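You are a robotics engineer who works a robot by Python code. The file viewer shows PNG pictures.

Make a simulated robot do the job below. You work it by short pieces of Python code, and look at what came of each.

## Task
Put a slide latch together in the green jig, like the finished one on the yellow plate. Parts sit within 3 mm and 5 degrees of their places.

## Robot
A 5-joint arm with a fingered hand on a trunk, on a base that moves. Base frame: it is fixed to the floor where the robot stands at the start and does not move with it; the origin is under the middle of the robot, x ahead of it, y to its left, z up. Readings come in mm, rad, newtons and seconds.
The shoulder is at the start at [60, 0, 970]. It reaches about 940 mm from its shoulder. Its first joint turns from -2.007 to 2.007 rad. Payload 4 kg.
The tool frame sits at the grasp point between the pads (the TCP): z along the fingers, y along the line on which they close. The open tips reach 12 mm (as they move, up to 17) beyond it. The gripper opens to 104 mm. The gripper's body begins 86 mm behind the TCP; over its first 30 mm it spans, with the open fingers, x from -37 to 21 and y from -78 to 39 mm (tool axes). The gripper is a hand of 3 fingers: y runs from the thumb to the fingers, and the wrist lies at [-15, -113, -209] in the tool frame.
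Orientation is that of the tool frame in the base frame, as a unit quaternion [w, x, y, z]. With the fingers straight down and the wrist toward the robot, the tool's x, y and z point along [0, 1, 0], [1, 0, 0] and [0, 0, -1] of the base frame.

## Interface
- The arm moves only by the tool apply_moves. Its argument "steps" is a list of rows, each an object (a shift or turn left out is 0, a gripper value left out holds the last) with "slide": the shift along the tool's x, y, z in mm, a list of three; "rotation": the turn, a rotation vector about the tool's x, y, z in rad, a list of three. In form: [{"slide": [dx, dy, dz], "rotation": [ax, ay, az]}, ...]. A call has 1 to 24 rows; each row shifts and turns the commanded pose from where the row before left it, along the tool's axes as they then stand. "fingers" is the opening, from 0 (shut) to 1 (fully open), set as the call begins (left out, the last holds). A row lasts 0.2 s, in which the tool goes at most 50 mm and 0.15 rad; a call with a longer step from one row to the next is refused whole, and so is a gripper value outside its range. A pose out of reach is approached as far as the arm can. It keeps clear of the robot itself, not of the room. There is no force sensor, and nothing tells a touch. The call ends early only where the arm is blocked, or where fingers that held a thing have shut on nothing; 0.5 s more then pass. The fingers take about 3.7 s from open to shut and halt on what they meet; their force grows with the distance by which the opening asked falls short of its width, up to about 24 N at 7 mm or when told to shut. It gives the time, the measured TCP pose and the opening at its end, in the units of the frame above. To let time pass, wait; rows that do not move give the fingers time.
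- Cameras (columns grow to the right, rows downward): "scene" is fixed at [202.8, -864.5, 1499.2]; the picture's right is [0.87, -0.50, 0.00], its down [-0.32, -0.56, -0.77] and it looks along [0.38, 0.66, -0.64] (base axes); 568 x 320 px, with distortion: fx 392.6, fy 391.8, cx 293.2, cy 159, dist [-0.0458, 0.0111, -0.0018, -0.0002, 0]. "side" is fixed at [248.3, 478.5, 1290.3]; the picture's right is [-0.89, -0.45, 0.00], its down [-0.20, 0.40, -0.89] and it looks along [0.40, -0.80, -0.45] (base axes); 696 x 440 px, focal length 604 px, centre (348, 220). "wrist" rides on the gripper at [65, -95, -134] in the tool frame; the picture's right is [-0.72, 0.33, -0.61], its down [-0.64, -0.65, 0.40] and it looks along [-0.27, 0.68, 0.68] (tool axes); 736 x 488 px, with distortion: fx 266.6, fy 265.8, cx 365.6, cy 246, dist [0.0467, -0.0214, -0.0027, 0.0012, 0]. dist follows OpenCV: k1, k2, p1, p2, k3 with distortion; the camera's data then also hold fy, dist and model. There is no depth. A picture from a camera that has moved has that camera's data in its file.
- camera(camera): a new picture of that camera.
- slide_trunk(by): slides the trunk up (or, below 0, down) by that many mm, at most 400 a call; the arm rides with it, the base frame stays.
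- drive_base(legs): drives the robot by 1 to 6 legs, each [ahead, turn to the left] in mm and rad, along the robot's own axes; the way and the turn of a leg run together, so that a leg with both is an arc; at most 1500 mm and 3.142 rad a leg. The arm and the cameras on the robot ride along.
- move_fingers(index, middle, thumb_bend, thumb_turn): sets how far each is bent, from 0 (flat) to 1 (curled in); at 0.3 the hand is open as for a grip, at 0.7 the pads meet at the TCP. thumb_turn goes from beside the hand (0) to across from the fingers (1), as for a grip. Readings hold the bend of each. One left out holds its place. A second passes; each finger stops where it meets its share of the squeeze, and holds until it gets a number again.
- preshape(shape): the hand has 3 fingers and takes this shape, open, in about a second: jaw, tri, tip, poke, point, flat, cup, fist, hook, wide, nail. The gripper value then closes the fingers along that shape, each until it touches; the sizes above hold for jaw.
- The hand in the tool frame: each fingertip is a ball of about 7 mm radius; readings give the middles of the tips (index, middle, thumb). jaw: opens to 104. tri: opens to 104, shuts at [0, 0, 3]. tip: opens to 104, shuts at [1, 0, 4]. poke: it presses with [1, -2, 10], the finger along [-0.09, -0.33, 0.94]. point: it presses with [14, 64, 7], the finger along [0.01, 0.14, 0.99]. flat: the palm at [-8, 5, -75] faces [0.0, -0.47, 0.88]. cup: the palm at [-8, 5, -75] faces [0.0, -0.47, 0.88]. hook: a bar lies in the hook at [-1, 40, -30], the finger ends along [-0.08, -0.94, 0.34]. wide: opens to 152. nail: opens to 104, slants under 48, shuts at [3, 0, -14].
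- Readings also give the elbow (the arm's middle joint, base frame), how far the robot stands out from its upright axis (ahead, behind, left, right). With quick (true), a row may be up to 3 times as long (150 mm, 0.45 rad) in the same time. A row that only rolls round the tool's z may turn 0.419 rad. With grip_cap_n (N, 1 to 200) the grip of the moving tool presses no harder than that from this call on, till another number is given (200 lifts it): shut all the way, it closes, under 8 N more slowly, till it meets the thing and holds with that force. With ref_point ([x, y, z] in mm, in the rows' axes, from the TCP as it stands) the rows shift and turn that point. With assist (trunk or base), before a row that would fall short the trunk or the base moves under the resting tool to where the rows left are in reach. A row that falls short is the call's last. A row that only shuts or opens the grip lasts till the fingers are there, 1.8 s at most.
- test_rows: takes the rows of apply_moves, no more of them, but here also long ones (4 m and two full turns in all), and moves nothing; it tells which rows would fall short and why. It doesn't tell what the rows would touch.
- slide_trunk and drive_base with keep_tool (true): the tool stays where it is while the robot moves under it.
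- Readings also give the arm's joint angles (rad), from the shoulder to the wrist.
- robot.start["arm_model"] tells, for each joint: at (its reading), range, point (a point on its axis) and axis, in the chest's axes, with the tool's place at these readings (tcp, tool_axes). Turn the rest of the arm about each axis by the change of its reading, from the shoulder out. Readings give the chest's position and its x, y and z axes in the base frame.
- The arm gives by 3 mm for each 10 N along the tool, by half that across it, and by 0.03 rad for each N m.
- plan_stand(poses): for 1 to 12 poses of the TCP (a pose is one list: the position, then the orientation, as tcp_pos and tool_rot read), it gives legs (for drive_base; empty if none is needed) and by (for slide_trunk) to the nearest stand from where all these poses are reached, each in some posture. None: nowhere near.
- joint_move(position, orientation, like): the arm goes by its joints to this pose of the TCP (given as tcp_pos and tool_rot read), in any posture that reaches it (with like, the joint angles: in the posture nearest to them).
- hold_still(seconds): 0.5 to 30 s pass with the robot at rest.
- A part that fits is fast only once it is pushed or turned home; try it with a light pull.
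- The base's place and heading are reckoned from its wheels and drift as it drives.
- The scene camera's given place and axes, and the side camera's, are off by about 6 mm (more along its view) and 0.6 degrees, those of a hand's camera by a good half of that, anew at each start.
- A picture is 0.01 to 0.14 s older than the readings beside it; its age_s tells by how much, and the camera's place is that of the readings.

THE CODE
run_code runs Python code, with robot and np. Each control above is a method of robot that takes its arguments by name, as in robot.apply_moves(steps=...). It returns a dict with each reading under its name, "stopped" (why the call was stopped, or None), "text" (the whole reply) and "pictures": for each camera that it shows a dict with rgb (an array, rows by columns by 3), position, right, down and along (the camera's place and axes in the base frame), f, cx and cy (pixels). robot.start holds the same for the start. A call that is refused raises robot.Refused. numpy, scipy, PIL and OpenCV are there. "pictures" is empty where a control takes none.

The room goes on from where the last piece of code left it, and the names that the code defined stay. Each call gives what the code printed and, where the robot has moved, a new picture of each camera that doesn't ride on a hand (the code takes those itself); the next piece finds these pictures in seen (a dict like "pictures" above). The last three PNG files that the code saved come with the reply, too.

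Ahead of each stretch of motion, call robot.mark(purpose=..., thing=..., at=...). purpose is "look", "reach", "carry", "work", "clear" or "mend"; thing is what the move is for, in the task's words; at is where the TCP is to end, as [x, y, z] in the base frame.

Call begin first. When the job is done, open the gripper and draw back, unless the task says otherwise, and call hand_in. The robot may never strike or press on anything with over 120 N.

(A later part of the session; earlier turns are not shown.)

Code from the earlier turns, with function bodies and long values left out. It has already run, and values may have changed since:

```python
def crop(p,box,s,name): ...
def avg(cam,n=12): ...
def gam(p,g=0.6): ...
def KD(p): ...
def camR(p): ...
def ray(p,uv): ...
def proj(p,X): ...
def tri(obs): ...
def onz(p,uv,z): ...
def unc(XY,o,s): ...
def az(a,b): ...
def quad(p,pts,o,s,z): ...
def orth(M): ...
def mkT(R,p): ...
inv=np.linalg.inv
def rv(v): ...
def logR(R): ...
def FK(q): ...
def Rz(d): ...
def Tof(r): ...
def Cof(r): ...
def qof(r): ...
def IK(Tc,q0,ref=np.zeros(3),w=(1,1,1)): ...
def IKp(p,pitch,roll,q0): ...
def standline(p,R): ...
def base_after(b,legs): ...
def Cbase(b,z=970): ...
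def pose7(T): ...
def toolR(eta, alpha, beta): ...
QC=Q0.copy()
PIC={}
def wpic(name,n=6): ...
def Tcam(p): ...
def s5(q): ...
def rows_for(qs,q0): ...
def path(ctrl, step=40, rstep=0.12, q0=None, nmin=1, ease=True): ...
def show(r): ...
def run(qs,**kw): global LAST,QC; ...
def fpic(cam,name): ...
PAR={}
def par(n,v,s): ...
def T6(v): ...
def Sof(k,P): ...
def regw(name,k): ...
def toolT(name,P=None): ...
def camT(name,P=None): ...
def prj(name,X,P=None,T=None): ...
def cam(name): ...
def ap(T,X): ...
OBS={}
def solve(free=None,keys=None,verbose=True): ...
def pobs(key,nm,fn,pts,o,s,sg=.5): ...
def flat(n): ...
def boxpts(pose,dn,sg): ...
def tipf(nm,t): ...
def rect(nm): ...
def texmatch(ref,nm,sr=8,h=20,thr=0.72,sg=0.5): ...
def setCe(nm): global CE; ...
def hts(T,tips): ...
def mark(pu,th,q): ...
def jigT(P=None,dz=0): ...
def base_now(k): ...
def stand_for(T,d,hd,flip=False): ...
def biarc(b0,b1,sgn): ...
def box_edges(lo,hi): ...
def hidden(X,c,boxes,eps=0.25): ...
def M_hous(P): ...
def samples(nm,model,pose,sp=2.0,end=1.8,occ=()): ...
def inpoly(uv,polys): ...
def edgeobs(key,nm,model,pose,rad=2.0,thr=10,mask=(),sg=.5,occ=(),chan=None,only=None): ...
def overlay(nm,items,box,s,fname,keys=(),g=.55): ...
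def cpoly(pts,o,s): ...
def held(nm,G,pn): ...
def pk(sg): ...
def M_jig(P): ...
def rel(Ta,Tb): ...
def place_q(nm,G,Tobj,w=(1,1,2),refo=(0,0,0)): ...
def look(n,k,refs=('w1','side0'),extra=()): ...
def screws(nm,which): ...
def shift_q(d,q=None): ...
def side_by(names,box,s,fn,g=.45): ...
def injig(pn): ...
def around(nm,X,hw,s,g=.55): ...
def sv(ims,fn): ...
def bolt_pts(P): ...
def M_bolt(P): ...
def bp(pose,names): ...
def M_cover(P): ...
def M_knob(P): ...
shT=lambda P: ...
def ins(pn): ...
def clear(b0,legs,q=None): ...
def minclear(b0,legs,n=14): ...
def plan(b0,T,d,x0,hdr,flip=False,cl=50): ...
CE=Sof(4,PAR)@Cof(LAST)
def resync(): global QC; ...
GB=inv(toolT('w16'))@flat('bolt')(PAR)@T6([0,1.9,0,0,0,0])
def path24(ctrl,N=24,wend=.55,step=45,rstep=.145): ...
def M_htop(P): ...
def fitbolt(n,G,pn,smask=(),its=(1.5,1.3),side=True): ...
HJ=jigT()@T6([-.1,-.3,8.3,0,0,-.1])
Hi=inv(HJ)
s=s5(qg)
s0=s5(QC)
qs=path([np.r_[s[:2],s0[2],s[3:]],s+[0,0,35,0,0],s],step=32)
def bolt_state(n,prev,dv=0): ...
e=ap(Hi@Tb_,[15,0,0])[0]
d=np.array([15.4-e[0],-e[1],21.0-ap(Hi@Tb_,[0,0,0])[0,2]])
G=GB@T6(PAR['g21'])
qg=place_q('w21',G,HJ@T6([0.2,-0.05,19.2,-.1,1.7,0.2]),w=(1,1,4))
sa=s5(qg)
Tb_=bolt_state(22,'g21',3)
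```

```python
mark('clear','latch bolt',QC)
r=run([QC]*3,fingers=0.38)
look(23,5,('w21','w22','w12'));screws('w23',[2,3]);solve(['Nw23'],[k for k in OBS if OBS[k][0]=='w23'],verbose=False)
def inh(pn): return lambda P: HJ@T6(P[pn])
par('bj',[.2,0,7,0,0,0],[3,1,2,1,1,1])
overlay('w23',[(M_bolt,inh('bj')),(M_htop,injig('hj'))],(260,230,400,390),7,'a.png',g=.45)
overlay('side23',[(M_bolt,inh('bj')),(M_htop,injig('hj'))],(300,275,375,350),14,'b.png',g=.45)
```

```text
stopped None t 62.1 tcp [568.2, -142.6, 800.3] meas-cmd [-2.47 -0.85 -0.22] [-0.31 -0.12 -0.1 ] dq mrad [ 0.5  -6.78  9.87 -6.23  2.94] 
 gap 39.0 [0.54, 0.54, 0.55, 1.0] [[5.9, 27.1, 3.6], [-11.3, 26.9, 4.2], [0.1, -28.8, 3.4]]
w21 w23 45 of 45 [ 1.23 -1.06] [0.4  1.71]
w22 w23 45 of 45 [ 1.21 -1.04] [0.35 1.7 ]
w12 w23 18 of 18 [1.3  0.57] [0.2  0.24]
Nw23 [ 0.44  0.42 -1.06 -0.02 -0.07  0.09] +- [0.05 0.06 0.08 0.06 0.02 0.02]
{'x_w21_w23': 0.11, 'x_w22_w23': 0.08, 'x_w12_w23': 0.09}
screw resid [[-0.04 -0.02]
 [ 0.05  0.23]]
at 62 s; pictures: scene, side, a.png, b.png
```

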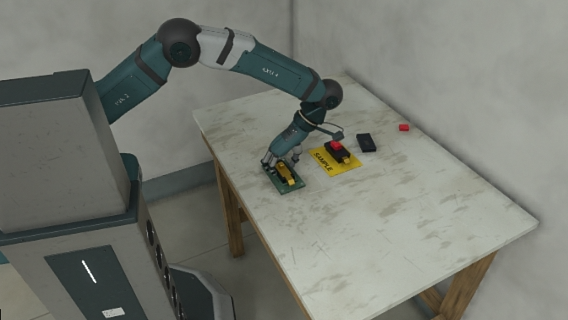

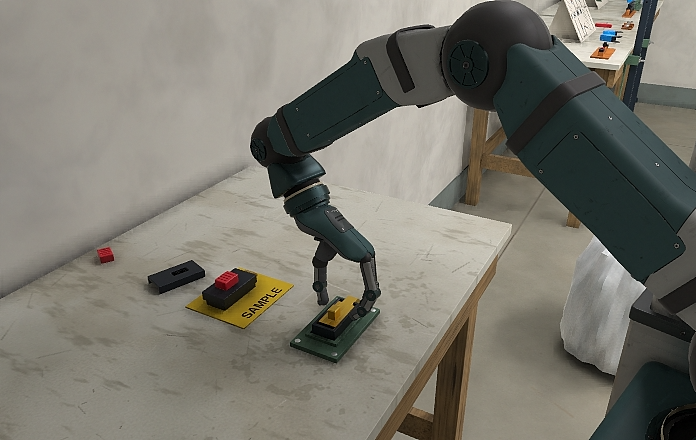

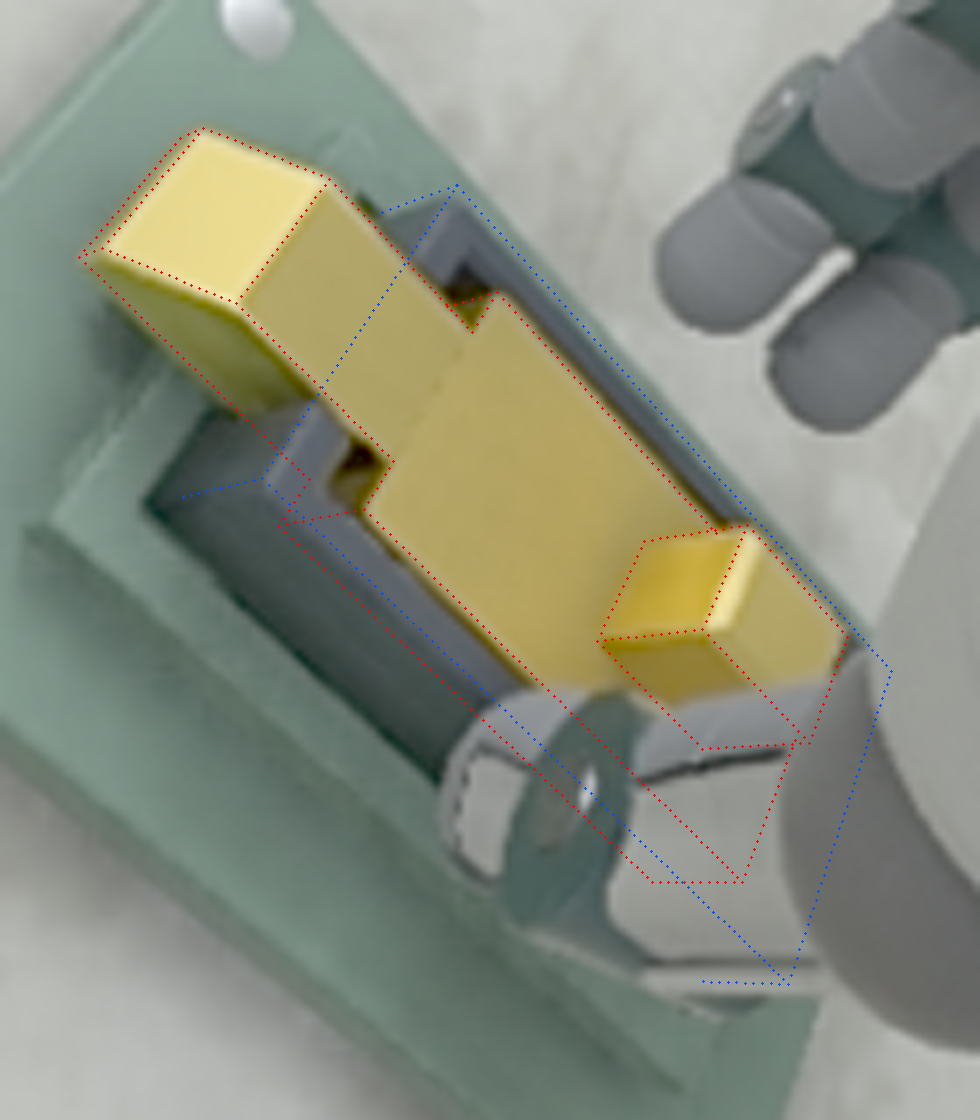

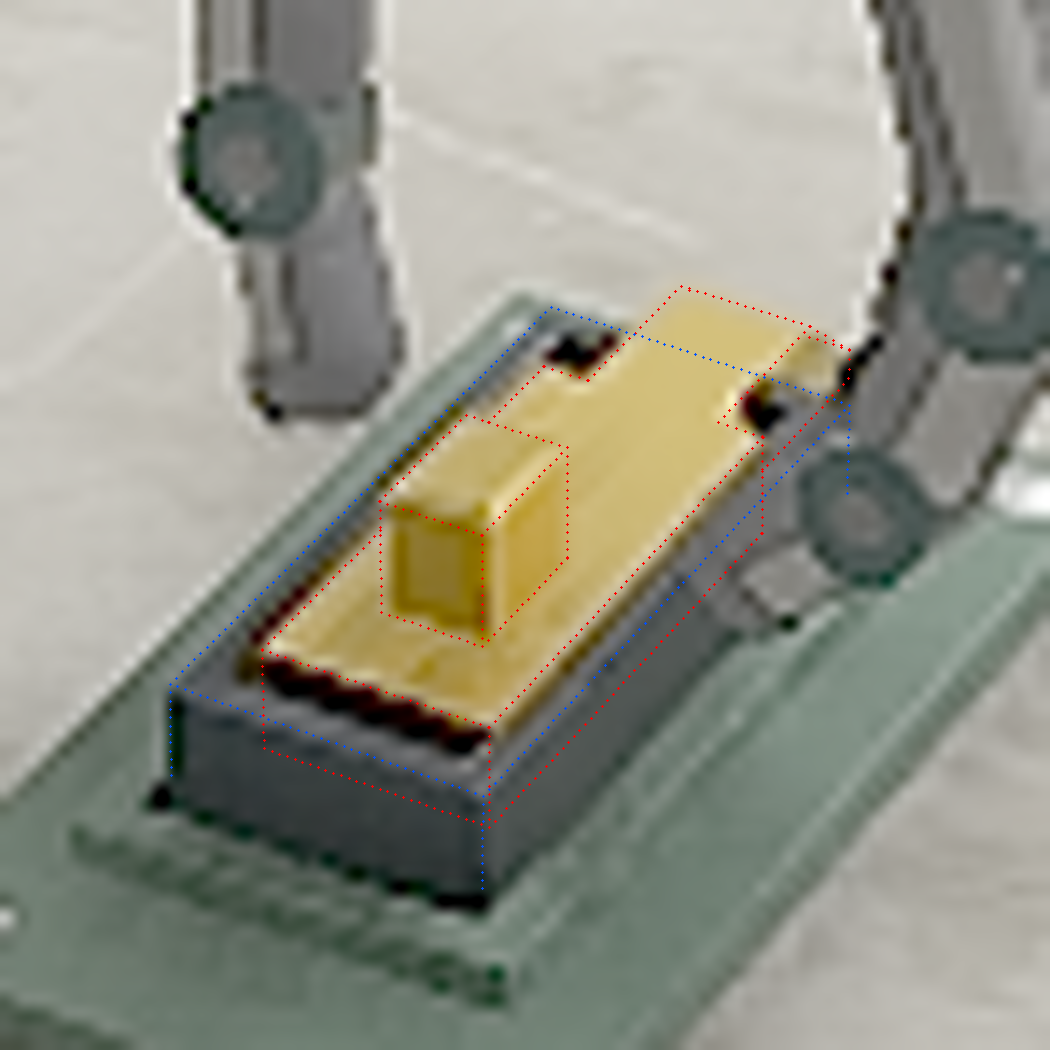

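```python
for it in range(2):
    edgeobs('e_c14','w14',M_cover,flat('cover'),thr=14,rad=1.5);edgeobs('e_cs','side0',M_cover,flat('cover'),thr=30,rad=1.3);edgeobs('e_c1','w1',M_cover,flat('cover'),thr=25,rad=1.3,mask=[[(380,305),(390,305),(390,320),(380,320)]])
    solve(['cover','CD','CS'],['e_c14','e_cs','e_c1','c_s','c_w1'],verbose=it==1)
resync();setCe('w23')
tipsC=np.array([[6.,27,4],[-11.3,27,4],[0,-29,2.8]]);refC=np.array([-1.2,-1.0,3.4])
pcC=ap(flat('cover')(PAR),[0,0,9.6])[0]
for be in (-7,-8,-9):
    Rc=toolR(PAR['cover'][2]-90,0,be);qg,e,er=IK(inv(CE)@mkT(Rc,pcC-Rc@refC),np.array([1.5,1,1,.5,.2]),refC);print(be,qg,e,er,ap(inv(flat('cover')(PAR))@CE@FK(qg),tipsC)[:,2])
Rc=toolR(PAR['cover'][2]-90,0,-8.5);qg,e,er=IK(inv(CE)@mkT(Rc,pcC+[0,0,42]-Rc@refC),qg,refC)
s0=s5(QC);s=s5(qg)
qs=path24([s0+[0,0,120,0,0],s0+[0,0,60,0,0],s+[0,0,60,0,0],s+[0,0,70,0,0],s],step=30)
rw=rows_for(qs,QC);print(max(np.linalg.norm(x['rotation']) for x in rw))
print(np.array([np.r_[(CE@FK(q))[:3,3],hts(CE@FK(q),[[0,40,11],[0,-40,11],[65,-95,-134]]),q[4]] for q in qs]))
```

```text
cover [ 866.42 -148.48   68.  ] +- [0.09 0.1  0.11]
CD [78.42 42.   13.32] +- [0.23 0.13 0.12]
CS [-6.8  27.09 12.36] +- [2.26 4.47 0.67]
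{'e_c14': 0.19, 'e_cs': 0.25, 'e_c1': 0.32, 'c_s': 0.34, 'c_w1': 0.39}
-7 [1.5  1.04 1.01 0.43 0.22] 0.0002630911904263108 [ 0.04 -0.63  0.46] [ 9.9   7.61 10.41]
-8 [1.5  1.04 1.02 0.43 0.23] 5.357346971967701e-06 [-0.    0.01 -0.01] [10.01  7.6  10.36]
-9 [1.5  1.03 1.02 0.42 0.24] 0.0002755643989883574 [-0.04  0.65 -0.48] [10.11  7.6  10.31]
0.14700825802562306
[[ 573.17 -158.49  818.     46.22   46.88  175.76    2.8 ]
 [ 576.07 -158.38  847.51   75.09   77.07  205.78    2.77]
 [ 588.86 -157.93  866.55   91.29   99.29  227.41    2.66]
 [ 602.73 -157.45  872.45   94.11  108.71  236.56    2.54]
 [ 616.64 -156.96  875.09   93.76  114.86  242.96    2.42]
 [ 630.57 -156.48  876.4    92.25  119.52  248.49    2.3 ]
 [ 644.54 -155.99  877.     90.3   123.22  253.73    2.18]
 [ 658.54 -155.5   877.2    88.26  126.16  258.86    2.06]
 [ 672.56 -155.01  877.15   86.35  128.37  263.93    1.93]
 [ 686.62 -154.52  876.92   84.72  129.88  268.85    1.81]
 [ 700.7  -154.03  876.58   83.46  130.66  273.5     1.69]
 [ 714.8  -153.54  876.13   82.61  130.7   277.71    1.57]
 [ 728.93 -153.04  875.6    82.2   129.99  281.28    1.44]
 [ 743.08 -152.55  874.99   82.24  128.55  284.01    1.32]
 [ 757.25 -152.05  874.28   82.67  126.37  285.67    1.2 ]
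 [ 771.44 -151.56  873.43   83.45  123.49  286.06    1.07]
 [ 785.64 -151.06  872.41   84.47  119.92  284.95    0.95]
 [ 799.86 -150.57  871.13   85.59  115.68  282.1     0.83]
 [ 814.1  -150.07  869.42   86.59  110.71  277.25    0.7 ]
 [ 828.35 -149.57  867.01   87.08  104.85  270.04    0.58]
 [ 842.62 -149.07  863.22   86.32   97.53  259.75    0.45]
 [ 856.89 -148.58  855.68   81.85   86.55  244.04    0.33]
 [ 867.23 -148.22  832.16   60.54   60.64  213.55    0.24]
 [ 867.61 -148.21  815.83   44.29   44.21  196.91    0.23]]
at 62 s; pictures: none, as the robot has not moved
```

```python
mark('reach','latch cover',qg);r=run(qs,fingers=0.56)
look(24,5,('w1','side0','w2','w11'))
overlay('w24',[(M_cover,flat('cover'))],(240,240,410,410),6,'a.png',g=.45)
crop(gam(PIC['w24'],.6),(0,0,736,488),2,'b.png')
overlay('side24',[(M_bolt,inh('bj')),(M_htop,injig('hj'))],(300,285,375,350),14,'c.png',g=.45)
```

```text
stopped None t 67.3 tcp [865.1, -128.2, 814.5] meas-cmd [ 1.29 -1.38 -1.19] [0.05 0.44 0.21] dq mrad [ -0.48  18.33 -32.46  21.66  -0.85] 
 gap 57.1 [0.48, 0.47, 0.49, 1.0] [[5.8, 36.3, 4.2], [-10.9, 35.9, 3.6], [0.1, -37.3, 3.0]]
w1 w24 9 of 9 [-0.4   1.05] [0.53 0.87]
side0 w24 28 of 28 [-0.66  0.97] [0.34 0.5 ]
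w2 w24 few 3
w11 w24 13 of 13 [-0.79  0.56] [0.32 0.58]
Nw24 [-0.52  0.5  -1.05  0.03 -0.05  0.05] +- [0.09 0.11 0.13 0.09 0.04 0.03]
{'x_w1_w24': 0.37, 'x_side0_w24': 0.24, 'x_w11_w24': 0.3}
at 67 s; pictures: scene, side, a.png, b.png, c.png
```

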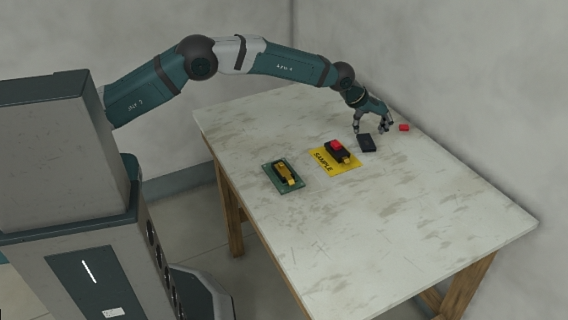

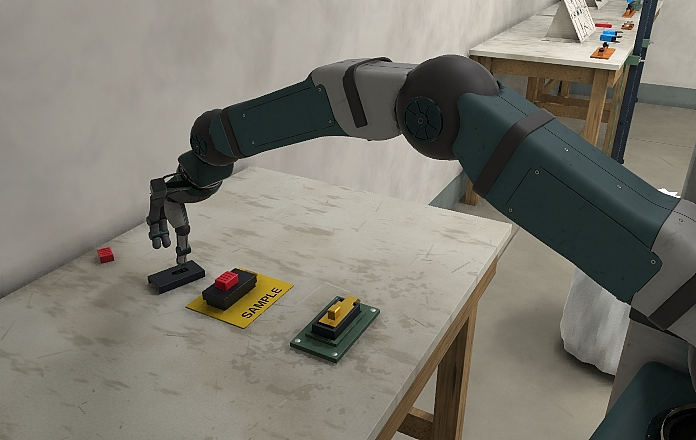

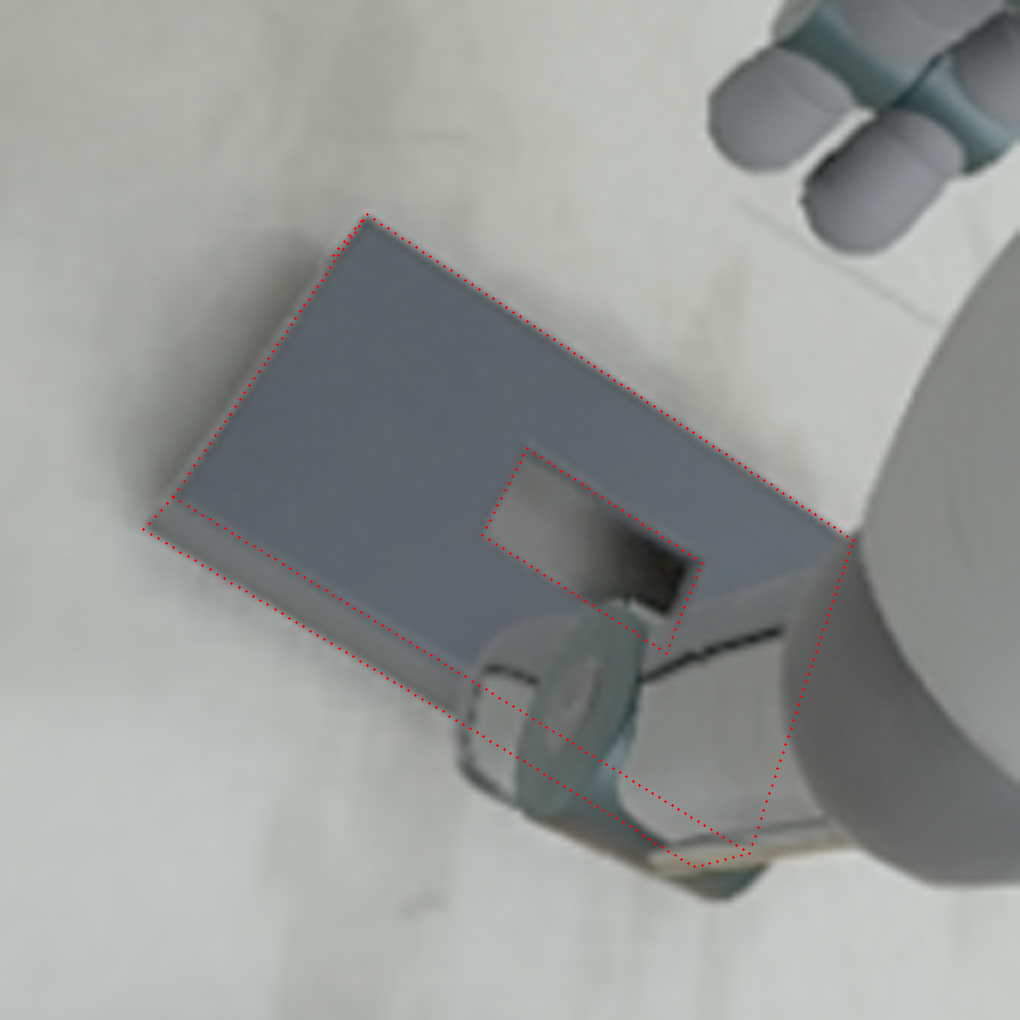

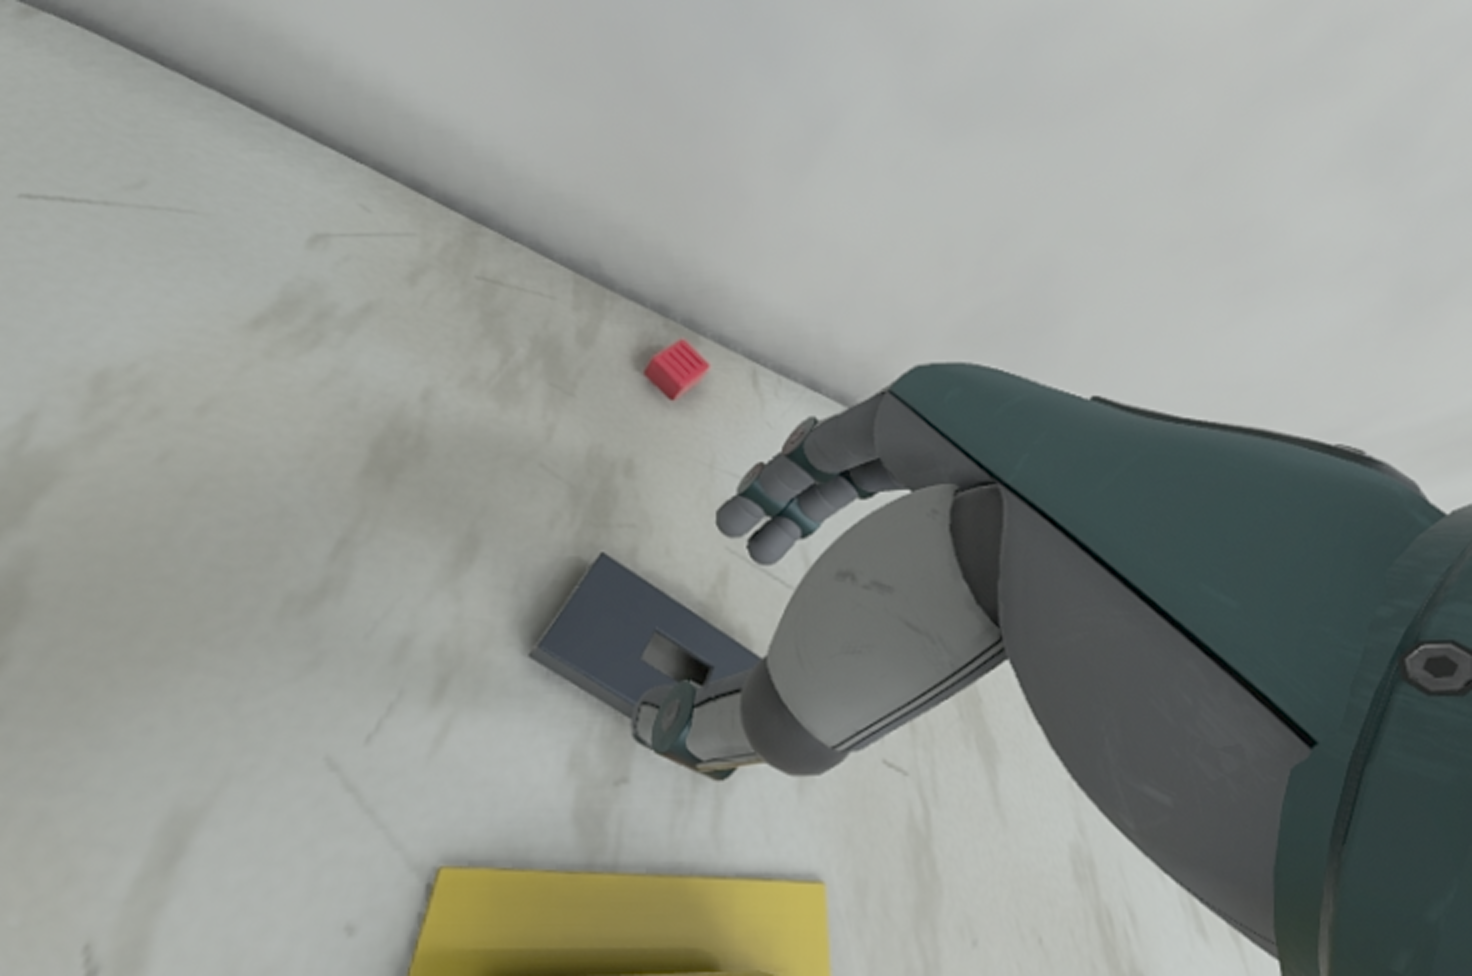

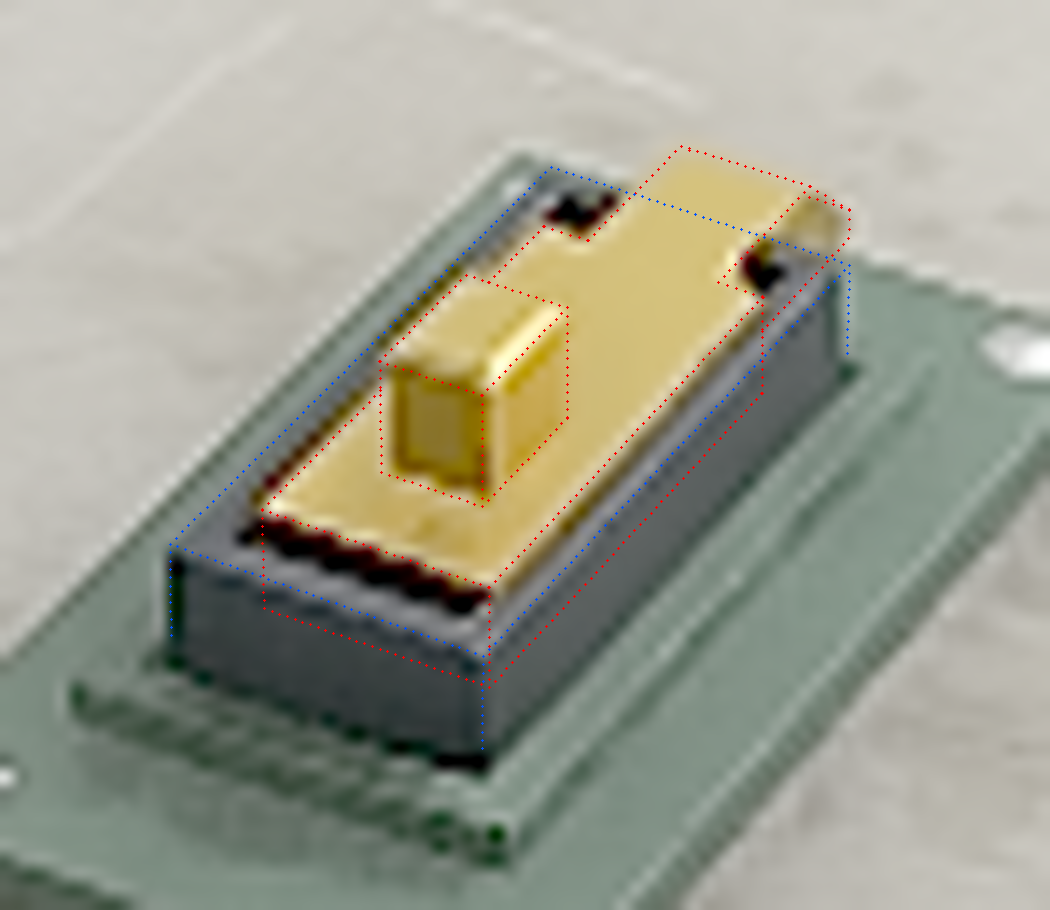

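```python
mc24=[cpoly([(440,740),(470,635),(600,590),(680,595),(840,530),(1020,200),(1020,1020),(500,1020)],(240,240),6)]
for it in range(2):
    edgeobs('e_c24','w24',M_cover,flat('cover'),thr=9,rad=1.5,mask=mc24)
    solve(['cover','CD','CS','Nw24'],['e_c14','e_cs','e_c1','c_s','c_w1']+[k for k in OBS if OBS[k][0]=='w24'],verbose=it==1)
resync();setCe('w24')
pcC=ap(flat('cover')(PAR),[0,0,10.0])[0];Rc=toolR(PAR['cover'][2]-90,0,-8.4)
qg,e,er=IK(inv(CE)@mkT(Rc,pcC-Rc@refC),QC,refC);print(qg,er,ap(inv(flat('cover')(PAR))@CE@FK(qg),tipsC))
mark('reach','latch cover',qg);r=run(path([s5(qg)],step=14))
look(25,5,('w24','side0','w11'));print(ap(inv(flat('cover')(PAR))@toolT('w25'),tipsC))
overlay('w25',[(M_cover,flat('cover'))],(260,230,420,390),6,'a.png',g=.45)
```

```text
cover [ 866.42 -148.48   68.03] +- [0.06 0.07 0.08]
CD [78.4  42.   13.33] +- [0.15 0.09 0.09]
CS [-6.78 26.96 12.46] +- [0.23 0.44 0.16]
Nw24 [-0.52  0.48 -1.04  0.03 -0.05  0.05] +- [0.09 0.09 0.11 0.09 0.03 0.02]
{'e_c14': 0.19, 'e_cs': 0.25, 'e_c1': 0.32, 'c_s': 0.34, 'c_w1': 0.39, 'x_w1_w24': 0.37, 'x_side0_w24': 0.24, 'x_w11_w24': 0.3, 'e_c24': 0.13}
[1.5  1.04 1.02 0.43 0.23] [-0.02  0.3  -0.22] [[  7.11 -28.03  10.45]
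 [-10.02 -27.96   8.01]
 [  1.21  28.    10.74]]
stopped None t 69.1 tcp [861.8, -127.0, 774.8] meas-cmd [-1.49  0.06  1.92] [-0.13 -0.23  0.16] dq mrad [ -0.86 -10.78  19.65 -13.69  -2.1 ] 
 gap 57.5 [0.48, 0.47, 0.48, 1.0] [[5.8, 36.3, 4.2], [-10.9, 35.9, 3.6], [0.1, -37.3, 3.0]]
w24 w25 25 of 25 [0.8  1.68] [0.2  0.23]
side0 w25 24 of 24 [0.85 1.78] [0.26 0.16]
w11 w25 10 of 10 [0.83 1.58] [0.28 0.16]
Nw25 [-1.6   0.06  0.16  0.01 -0.02  0.08] +- [0.06 0.07 0.17 0.08 0.05 0.02]
{'x_w24_w25': 0.15, 'x_side0_w25': 0.19, 'x_w11_w25': 0.29}
[[  6.16 -26.76  10.85]
 [-10.97 -26.71   8.4 ]
 [  0.25  29.27  10.83]]
at 69 s; pictures: scene, side, a.png
```

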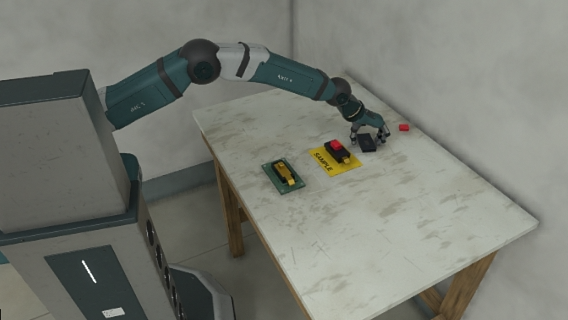

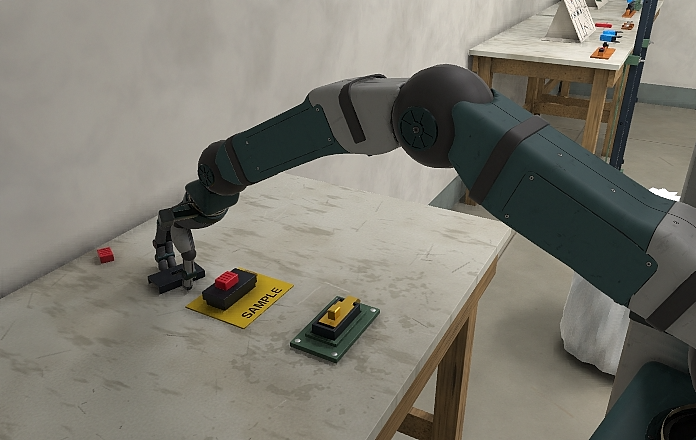

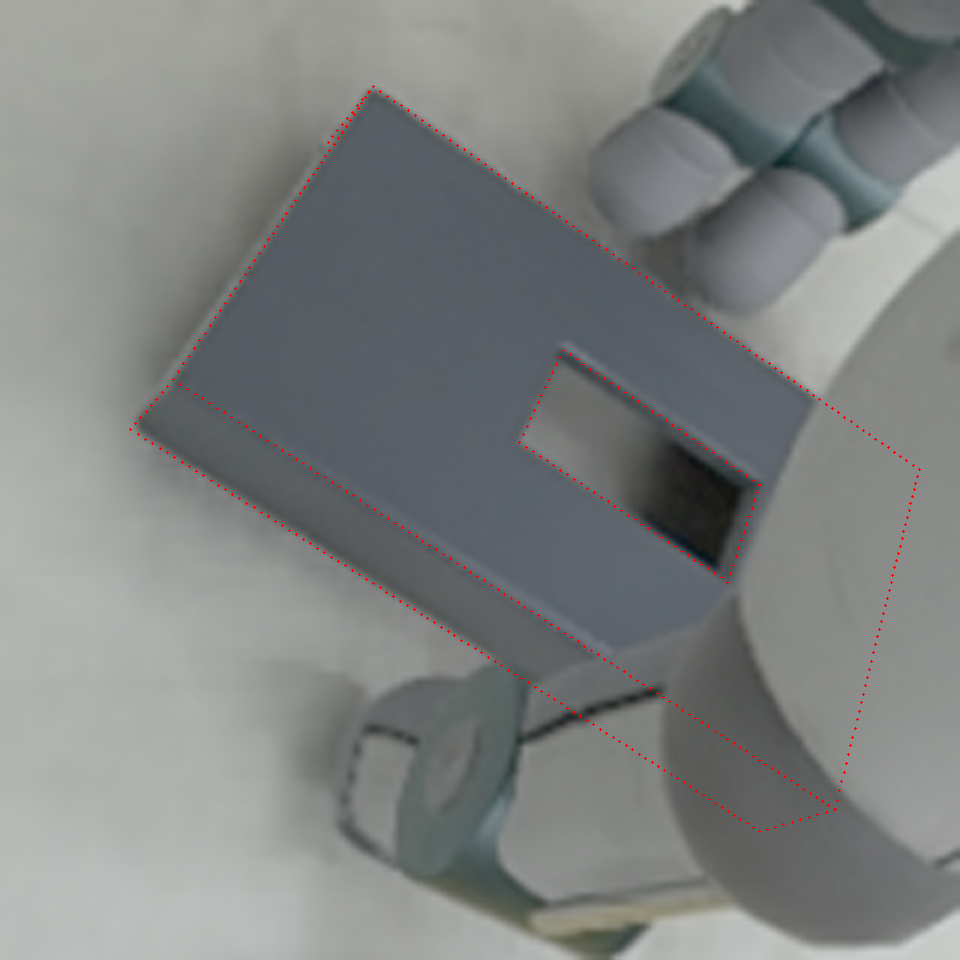

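```python
setCe('w25');qg=shift_q(flat('cover')(PAR)[:3,:3]@np.array([.3,-1.2,-.5]))
r=run([qg]*5,fingers=0.0,grip_cap_n=12)
look(26,5,('w24','w25'));print(ap(inv(flat('cover')(PAR))@toolT('w26'),PIC['w26']['tips']))
GC=inv(toolT('w26'))@flat('cover')(PAR)
overlay('w26',[(M_cover,flat('cover'))],(260,230,420,390),6,'a.png',g=.45)
assert 35<r['finger_gap']<44
s0=s5(QC);sl=s0+np.r_[CE[:3,:3].T@[-4,0,68],0,0];qs=path([sl],step=24);mark('carry','latch cover',qs[-1]);r=run(qs)
look(27,5,('w24','side0'))
par('g27',[0,1.5,0,0,0,0],[2,2,2,3,3,3])
overlay('w27',[(M_cover,held('w27',GC,'g27'))],(260,230,420,390),6,'b.png',g=.45)
c=prj('side27',toolT('w27')[:3,3])[0].astype(int);print(c);overlay('side27',[(M_cover,held('w27',GC,'g27'))],(c[0]-40,c[1]-30,c[0]+40,c[1]+30),12,'c.png')
```

```text
stopped None t 70.6 tcp [861.8, -126.1, 774.6] meas-cmd [-2.63  1.1   2.15] [-0.04 -0.16  0.16] dq mrad [ -2.76 -10.22  18.67 -12.27  -0.1 ] 
 gap 38.0 [0.57, 0.56, 0.54, 1.0] [[5.8, 24.5, 3.7], [-10.7, 26.0, 3.2], [0.4, -28.3, 3.1]]
w24 w26 25 of 25 [0.09 1.9 ] [0.21 0.17]
w25 w26 28 of 28 [0.04 1.85] [0.29 0.17]
Nw26 [-1.5   0.9   0.07 -0.05 -0.08  0.01] +- [0.07 0.08 0.14 0.08 0.05 0.03]
{'x_w24_w26': 0.19, 'x_w25_w26': 0.17}
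[[  7.53 -25.2   10.4 ]
 [ -8.88 -26.67   8.56]
 [  2.25  27.61   9.94]]
stopped None t 72.1 tcp [856.5, -128.3, 840.5] meas-cmd [-4.46 -0.84  0.18] [-0.1  -0.08  0.23] dq mrad [ -0.97 -13.73  26.17 -16.26  -2.1 ] 
 gap 37.6 [0.57, 0.56, 0.55, 1.0] [[6.2, 24.1, 3.3], [-10.6, 25.5, 3.5], [0.4, -28.3, 3.1]]
w24 w27 33 of 33 [-1.1   0.82] [0.36 0.15]
side0 w27 35 of 35 [-0.95  0.94] [0.32 0.2 ]
Nw27 [-0.36  0.88 -0.32 -0.09 -0.    0.07] +- [0.11 0.13 0.13 0.09 0.03 0.02]
{'x_w24_w27': 0.17, 'x_side0_w27': 0.14}
[172 236]
at 72 s; pictures: scene, side, a.png, b.png, c.png
```

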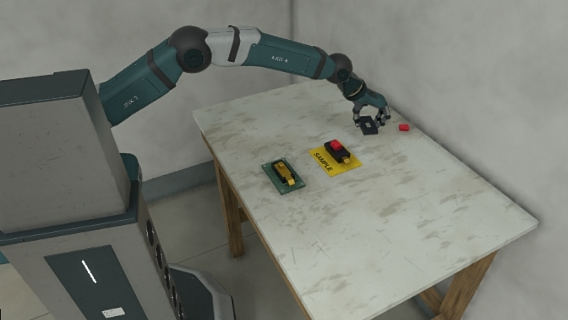

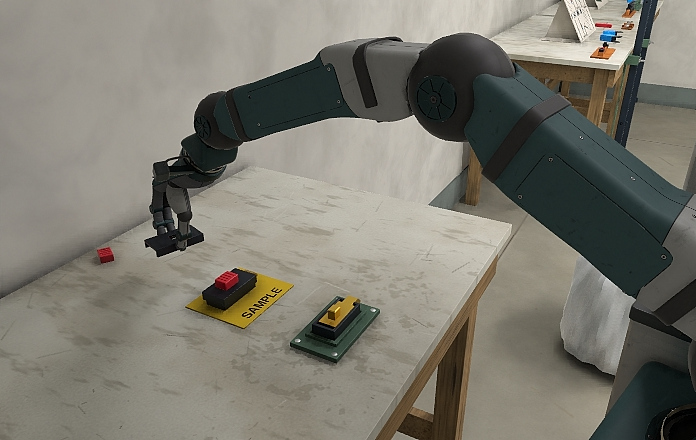

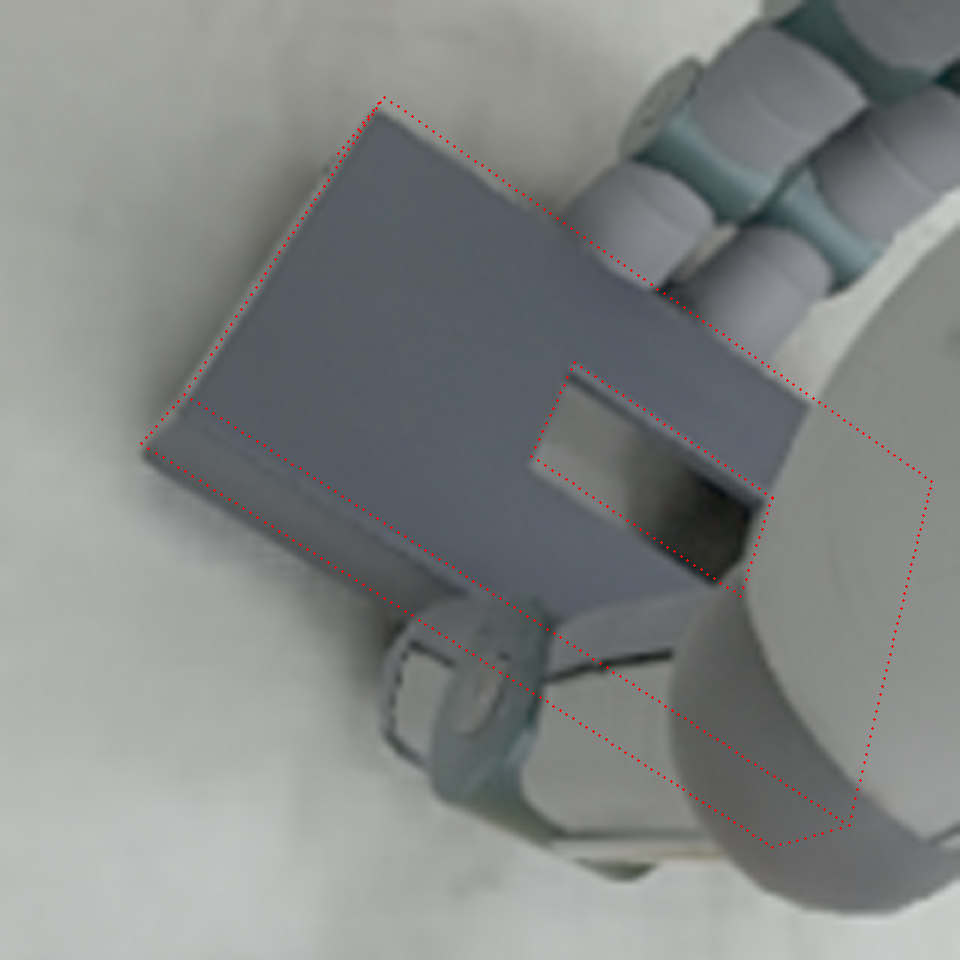

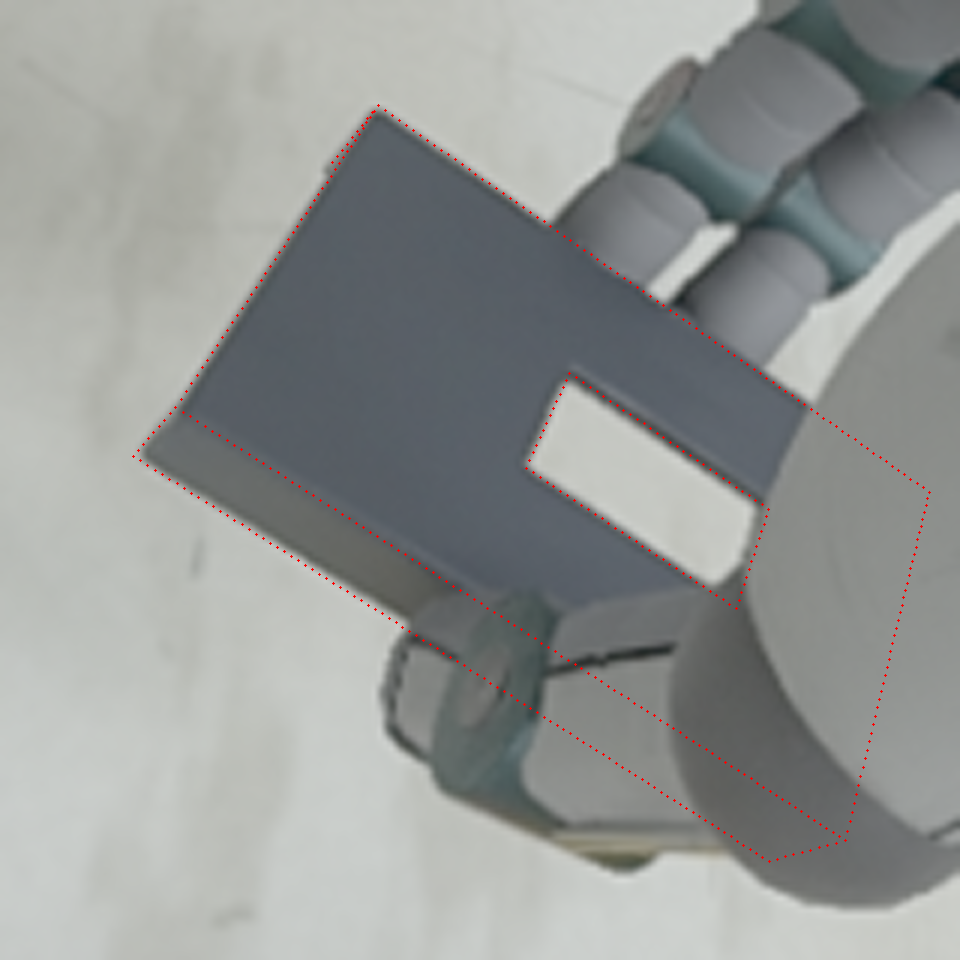

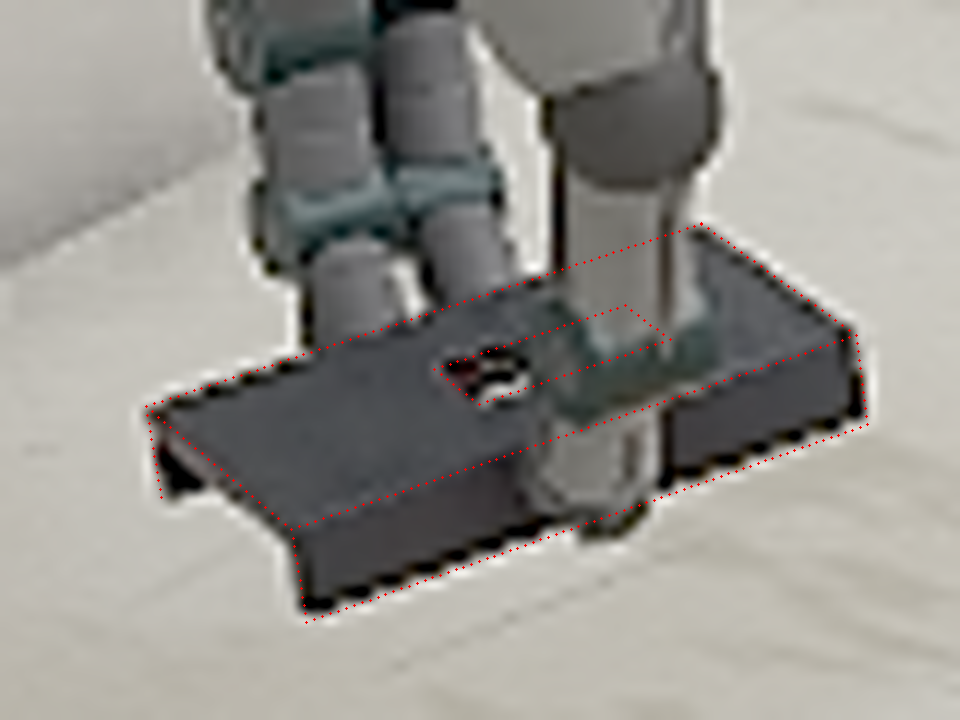

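```python
mc=[cpoly([(365,700),(395,600),(520,575),(600,585),(700,570),(735,555),(760,480),(795,395),(960,200),(960,960),(400,960)],(260,230),6),cpoly([(535,225),(745,385),(790,340),(580,180)],(260,230),6)]
def fitcov(n,pose,pn,smask=(),its=(1.5,1.3),thr=(12,25),side=True,occ=()):
    nm='w%d'%n;ks=['e_c%d'%n]+(['e_cs%d'%n] if side else [])
    for rad in its:
        edgeobs(ks[0],nm,M_cover,pose,mask=mc,thr=thr[0],rad=rad,only=CW_ONLY,occ=occ)
        if side: edgeobs(ks[1],'side%d'%n,M_cover,pose,thr=thr[1],rad=min(rad,1.3),sg=.4,mask=smask,only=range(11),occ=occ)
        solve([pn],ks,verbose=rad==its[-1])
E_=M_cover(PAR)[0];print([(i,e.round().tolist()) for i,e in enumerate(E_)])
CW_ONLY=[i for i in range(len(E_)) if i not in (11,12)]
fitcov(27,held('w27',GC,'g27'),'g27',[cpoly([(510,150),(730,150),(730,400),(670,550),(510,550)],(132,206),12),cpoly([(290,250),(520,200),(520,320),(290,380)],(132,206),12)])
G=GC@T6(PAR['g27']);Tp=HJ@T6([-1.6,0,60,0,0,0])@inv(G);b0=base_now(5)
legs=plan(b0,Tp,620,[-.7,.2],(70,105),flip=True,cl=20);clear(b0,legs)
b1=base_after(b0,legs);QF,e,er=IK(inv(Cbase(b1))@Tp,np.array([1.4,.8,1.2,1.7,-2.9]));print(QF,e,er)
resync();setCe('w27');s0=s5(QC);s=s5(QF)
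qs=path24([s0*.85+s*.15+[0,0,70,0,0],s0*.2+s*.8+[0,0,55,0,0],s])
rw=rows_for(qs,QC);print(max(np.linalg.norm(x['rotation']) for x in rw))
cc=np.array([(x,y,0) for x in (-39,39) for y in (-21,21)])
print(np.array([np.r_[(CE@FK(q))[:3,3],hts(CE@FK(q)@G,cc).min(),hts(CE@FK(q),[[65,-95,-134]])] for q in qs]))
print(robot.test_rows(steps=rw)['text']);clear(b0,legs,QF)
```

```text
[(0, [[-39.0, -21.0, 0.0], [39.0, -21.0, 0.0]]), (1, [[-39.0, -21.0, 13.0], [39.0, -21.0, 13.0]]), (2, [[-39.0, 21.0, 0.0], [39.0, 21.0, 0.0]]), (3, [[-39.0, 21.0, 13.0], [39.0, 21.0, 13.0]]), (4, [[-39.0, -21.0, 0.0], [-39.0, 21.0, 0.0]]), (5, [[-39.0, -21.0, 13.0], [-39.0, 21.0, 13.0]]), (6, [[39.0, -21.0, 13.0], [39.0, 21.0, 13.0]]), (7, [[-39.0, -21.0, 0.0], [-39.0, -21.0, 13.0]]), (8, [[-39.0, 21.0, 0.0], [-39.0, 21.0, 13.0]]), (9, [[39.0, -21.0, 0.0], [39.0, -21.0, 13.0]]), (10, [[39.0, 21.0, 0.0], [39.0, 21.0, 13.0]]), (11, [[-20.0, -6.0, 13.0], [7.0, -6.0, 13.0]]), (12, [[7.0, -6.0, 13.0], [7.0, 6.0, 13.0]]), (13, [[7.0, 6.0, 13.0], [-20.0, 6.0, 13.0]]), (14, [[-20.0, 6.0, 13.0], [-20.0, -6.0, 13.0]])]
g27 [0.08 1.23 0.17 0.48 0.47 0.26] +- [0.08 0.15 0.17 0.35 0.26 0.16]
{'e_c27': 0.24, 'e_cs27': 0.32}
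True [[-190.2, 0.3545]]
end [  84.51 -262.61] 94.90416969154138 clear leg/sack/wall [143.28 624.79 463.2 ] 
[ 1.51  0.87  1.14  1.81 -2.9 ] 2.506457914613921e-06 [ 0. -0. -0.]
0.15231871844255515
[[ 856.19 -148.35  850.65   74.16  231.21]
 [ 844.69 -148.05  861.81   81.41  242.32]
 [ 833.2  -147.76  869.46   85.66  250.26]
 [ 821.71 -147.47  875.12   88.48  256.63]
 [ 810.23 -147.19  879.41   90.57  262.16]
 [ 798.75 -146.9   882.67   92.3   267.22]
 [ 787.28 -146.61  885.1    93.88  272.01]
 [ 775.82 -146.32  886.84   95.43  276.62]
 [ 764.36 -146.04  887.98   97.    281.04]
 [ 752.91 -145.75  888.58   98.59  285.21]
 [ 741.47 -145.47  888.68  100.15  289.02]
 [ 730.04 -145.18  888.32  101.62  292.3 ]
 [ 718.61 -144.9   887.5   102.9   294.87]
 [ 707.2  -144.61  886.24  103.33  296.52]
 [ 695.79 -144.33  884.52   99.8   297.04]
 [ 684.39 -144.05  882.34   96.3   296.19]
 [ 673.   -143.76  879.67   92.89  293.75]
 [ 661.62 -143.48  876.46   89.63  289.53]
 [ 650.26 -143.2   872.64   86.49  283.3 ]
 [ 638.9  -142.92  868.11   83.41  274.86]
 [ 627.56 -142.64  862.7    80.2   263.97]
 [ 616.24 -142.36  856.1    76.56  250.33]
 [ 604.92 -142.08  847.73   71.81  233.36]
 [ 598.71 -141.93  841.91   68.24  222.18]]
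every row is in reach
fingertips at the last pose, as now bent (base frame): [[569.0, -123.0, 839.0], [574.0, -107.0, 836.0], [619.0, -136.0, 838.0]]
end [  84.51 -262.61] 94.90416969154138 clear leg/sack/wall [143.28 624.79 463.2 ] [[600.0, -140.0, 842.0], [593.0, -142.0, 842.0], [587.0, -144.0, 842.0], [580.0, -147.0, 842.0], [574.0, -151.0, 842.0]]
at 72 s; pictures: scene, side
```

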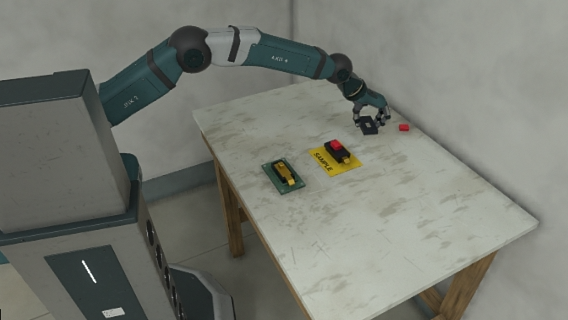

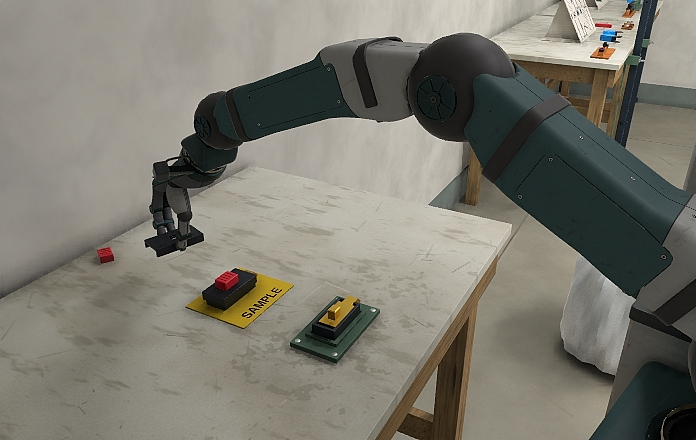

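```python
qs=path24([s0*.85+s*.15+[0,0,70,0,0],s0*.2+s*.8+[0,0,55,0,0],s],wend=.82)
robot.mark(purpose='carry',thing='latch cover',at=[round(float(v)) for v in (inv(Sof(5,PAR))@Tp)[:3,3]])
r=run(qs);assert not r['stopped']
r=robot.drive_base(legs=legs);LAST=r;print(r['stopped'],r['robot x, y, heading']);resync()
look(28,6,('w1','side0','w20'),extra=['S6']);screws('w28',[2,3])
solve(['S6','Nw28'],[k for k in OBS if OBS[k][0]=='w28'])
par('g28',PAR['g27'],[1,1,1,1.5,1.5,1.5])
overlay('w28',[(M_cover,held('w28',GC,'g28')),(M_htop,injig('hj')),(M_bolt,inh('bj'))],(170,230,420,420),5,'a.png',g=.45)
overlay('side28',[(M_cover,held('w28',GC,'g28')),(M_htop,injig('hj'))],(295,255,385,350),11,'b.png')
```

```text
stopped None t 77.4 tcp [590.8, -126.9, 840.3] meas-cmd [-3.59 -2.77 -0.7 ] [0.09 0.15 0.1 ] dq mrad [ 2.49 -1.17  9.24 -3.01 -2.54] 
 gap 37.6 [0.57, 0.56, 0.55, 1.0] [[6.2, 24.1, 3.3], [-10.6, 25.5, 3.5], [0.4, -28.3, 3.1]]
None [80.3, -263.1, 1.689]
w1 w28 12 of 12 [-1.44 -3.89] [0.06 0.12]
side0 w28 30 of 30 [-1.29 -3.48] [0.15 0.39]
w20 w28 31 of 31 [-1.35 -3.73] [0.12 0.14]
Nw28 [ 0.04  0.   -0.33 -0.03  0.1  -0.  ] +- [0.49 0.5  0.13 0.09 0.03 0.12]
S6 [  6.62 -11.05  -0.88] +- [0.52 0.51 0.12]
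{'x_w1_w28': 0.1, 'x_side0_w28': 0.21, 'x_w20_w28': 0.07}
screw resid [[-0.05  0.02]
 [ 0.13  0.17]]
S6 [  6.62 -11.07  -0.88] +- [0.52 0.51 0.12]
Nw28 [ 0.04  0.   -0.32 -0.03  0.1  -0.  ] +- [0.49 0.5  0.13 0.09 0.03 0.12]
{'x_w1_w28': 0.09, 'x_side0_w28': 0.21, 'x_w20_w28': 0.07, 'j_w28': 0.1}
at 79 s; pictures: scene, side, a.png, b.png
```

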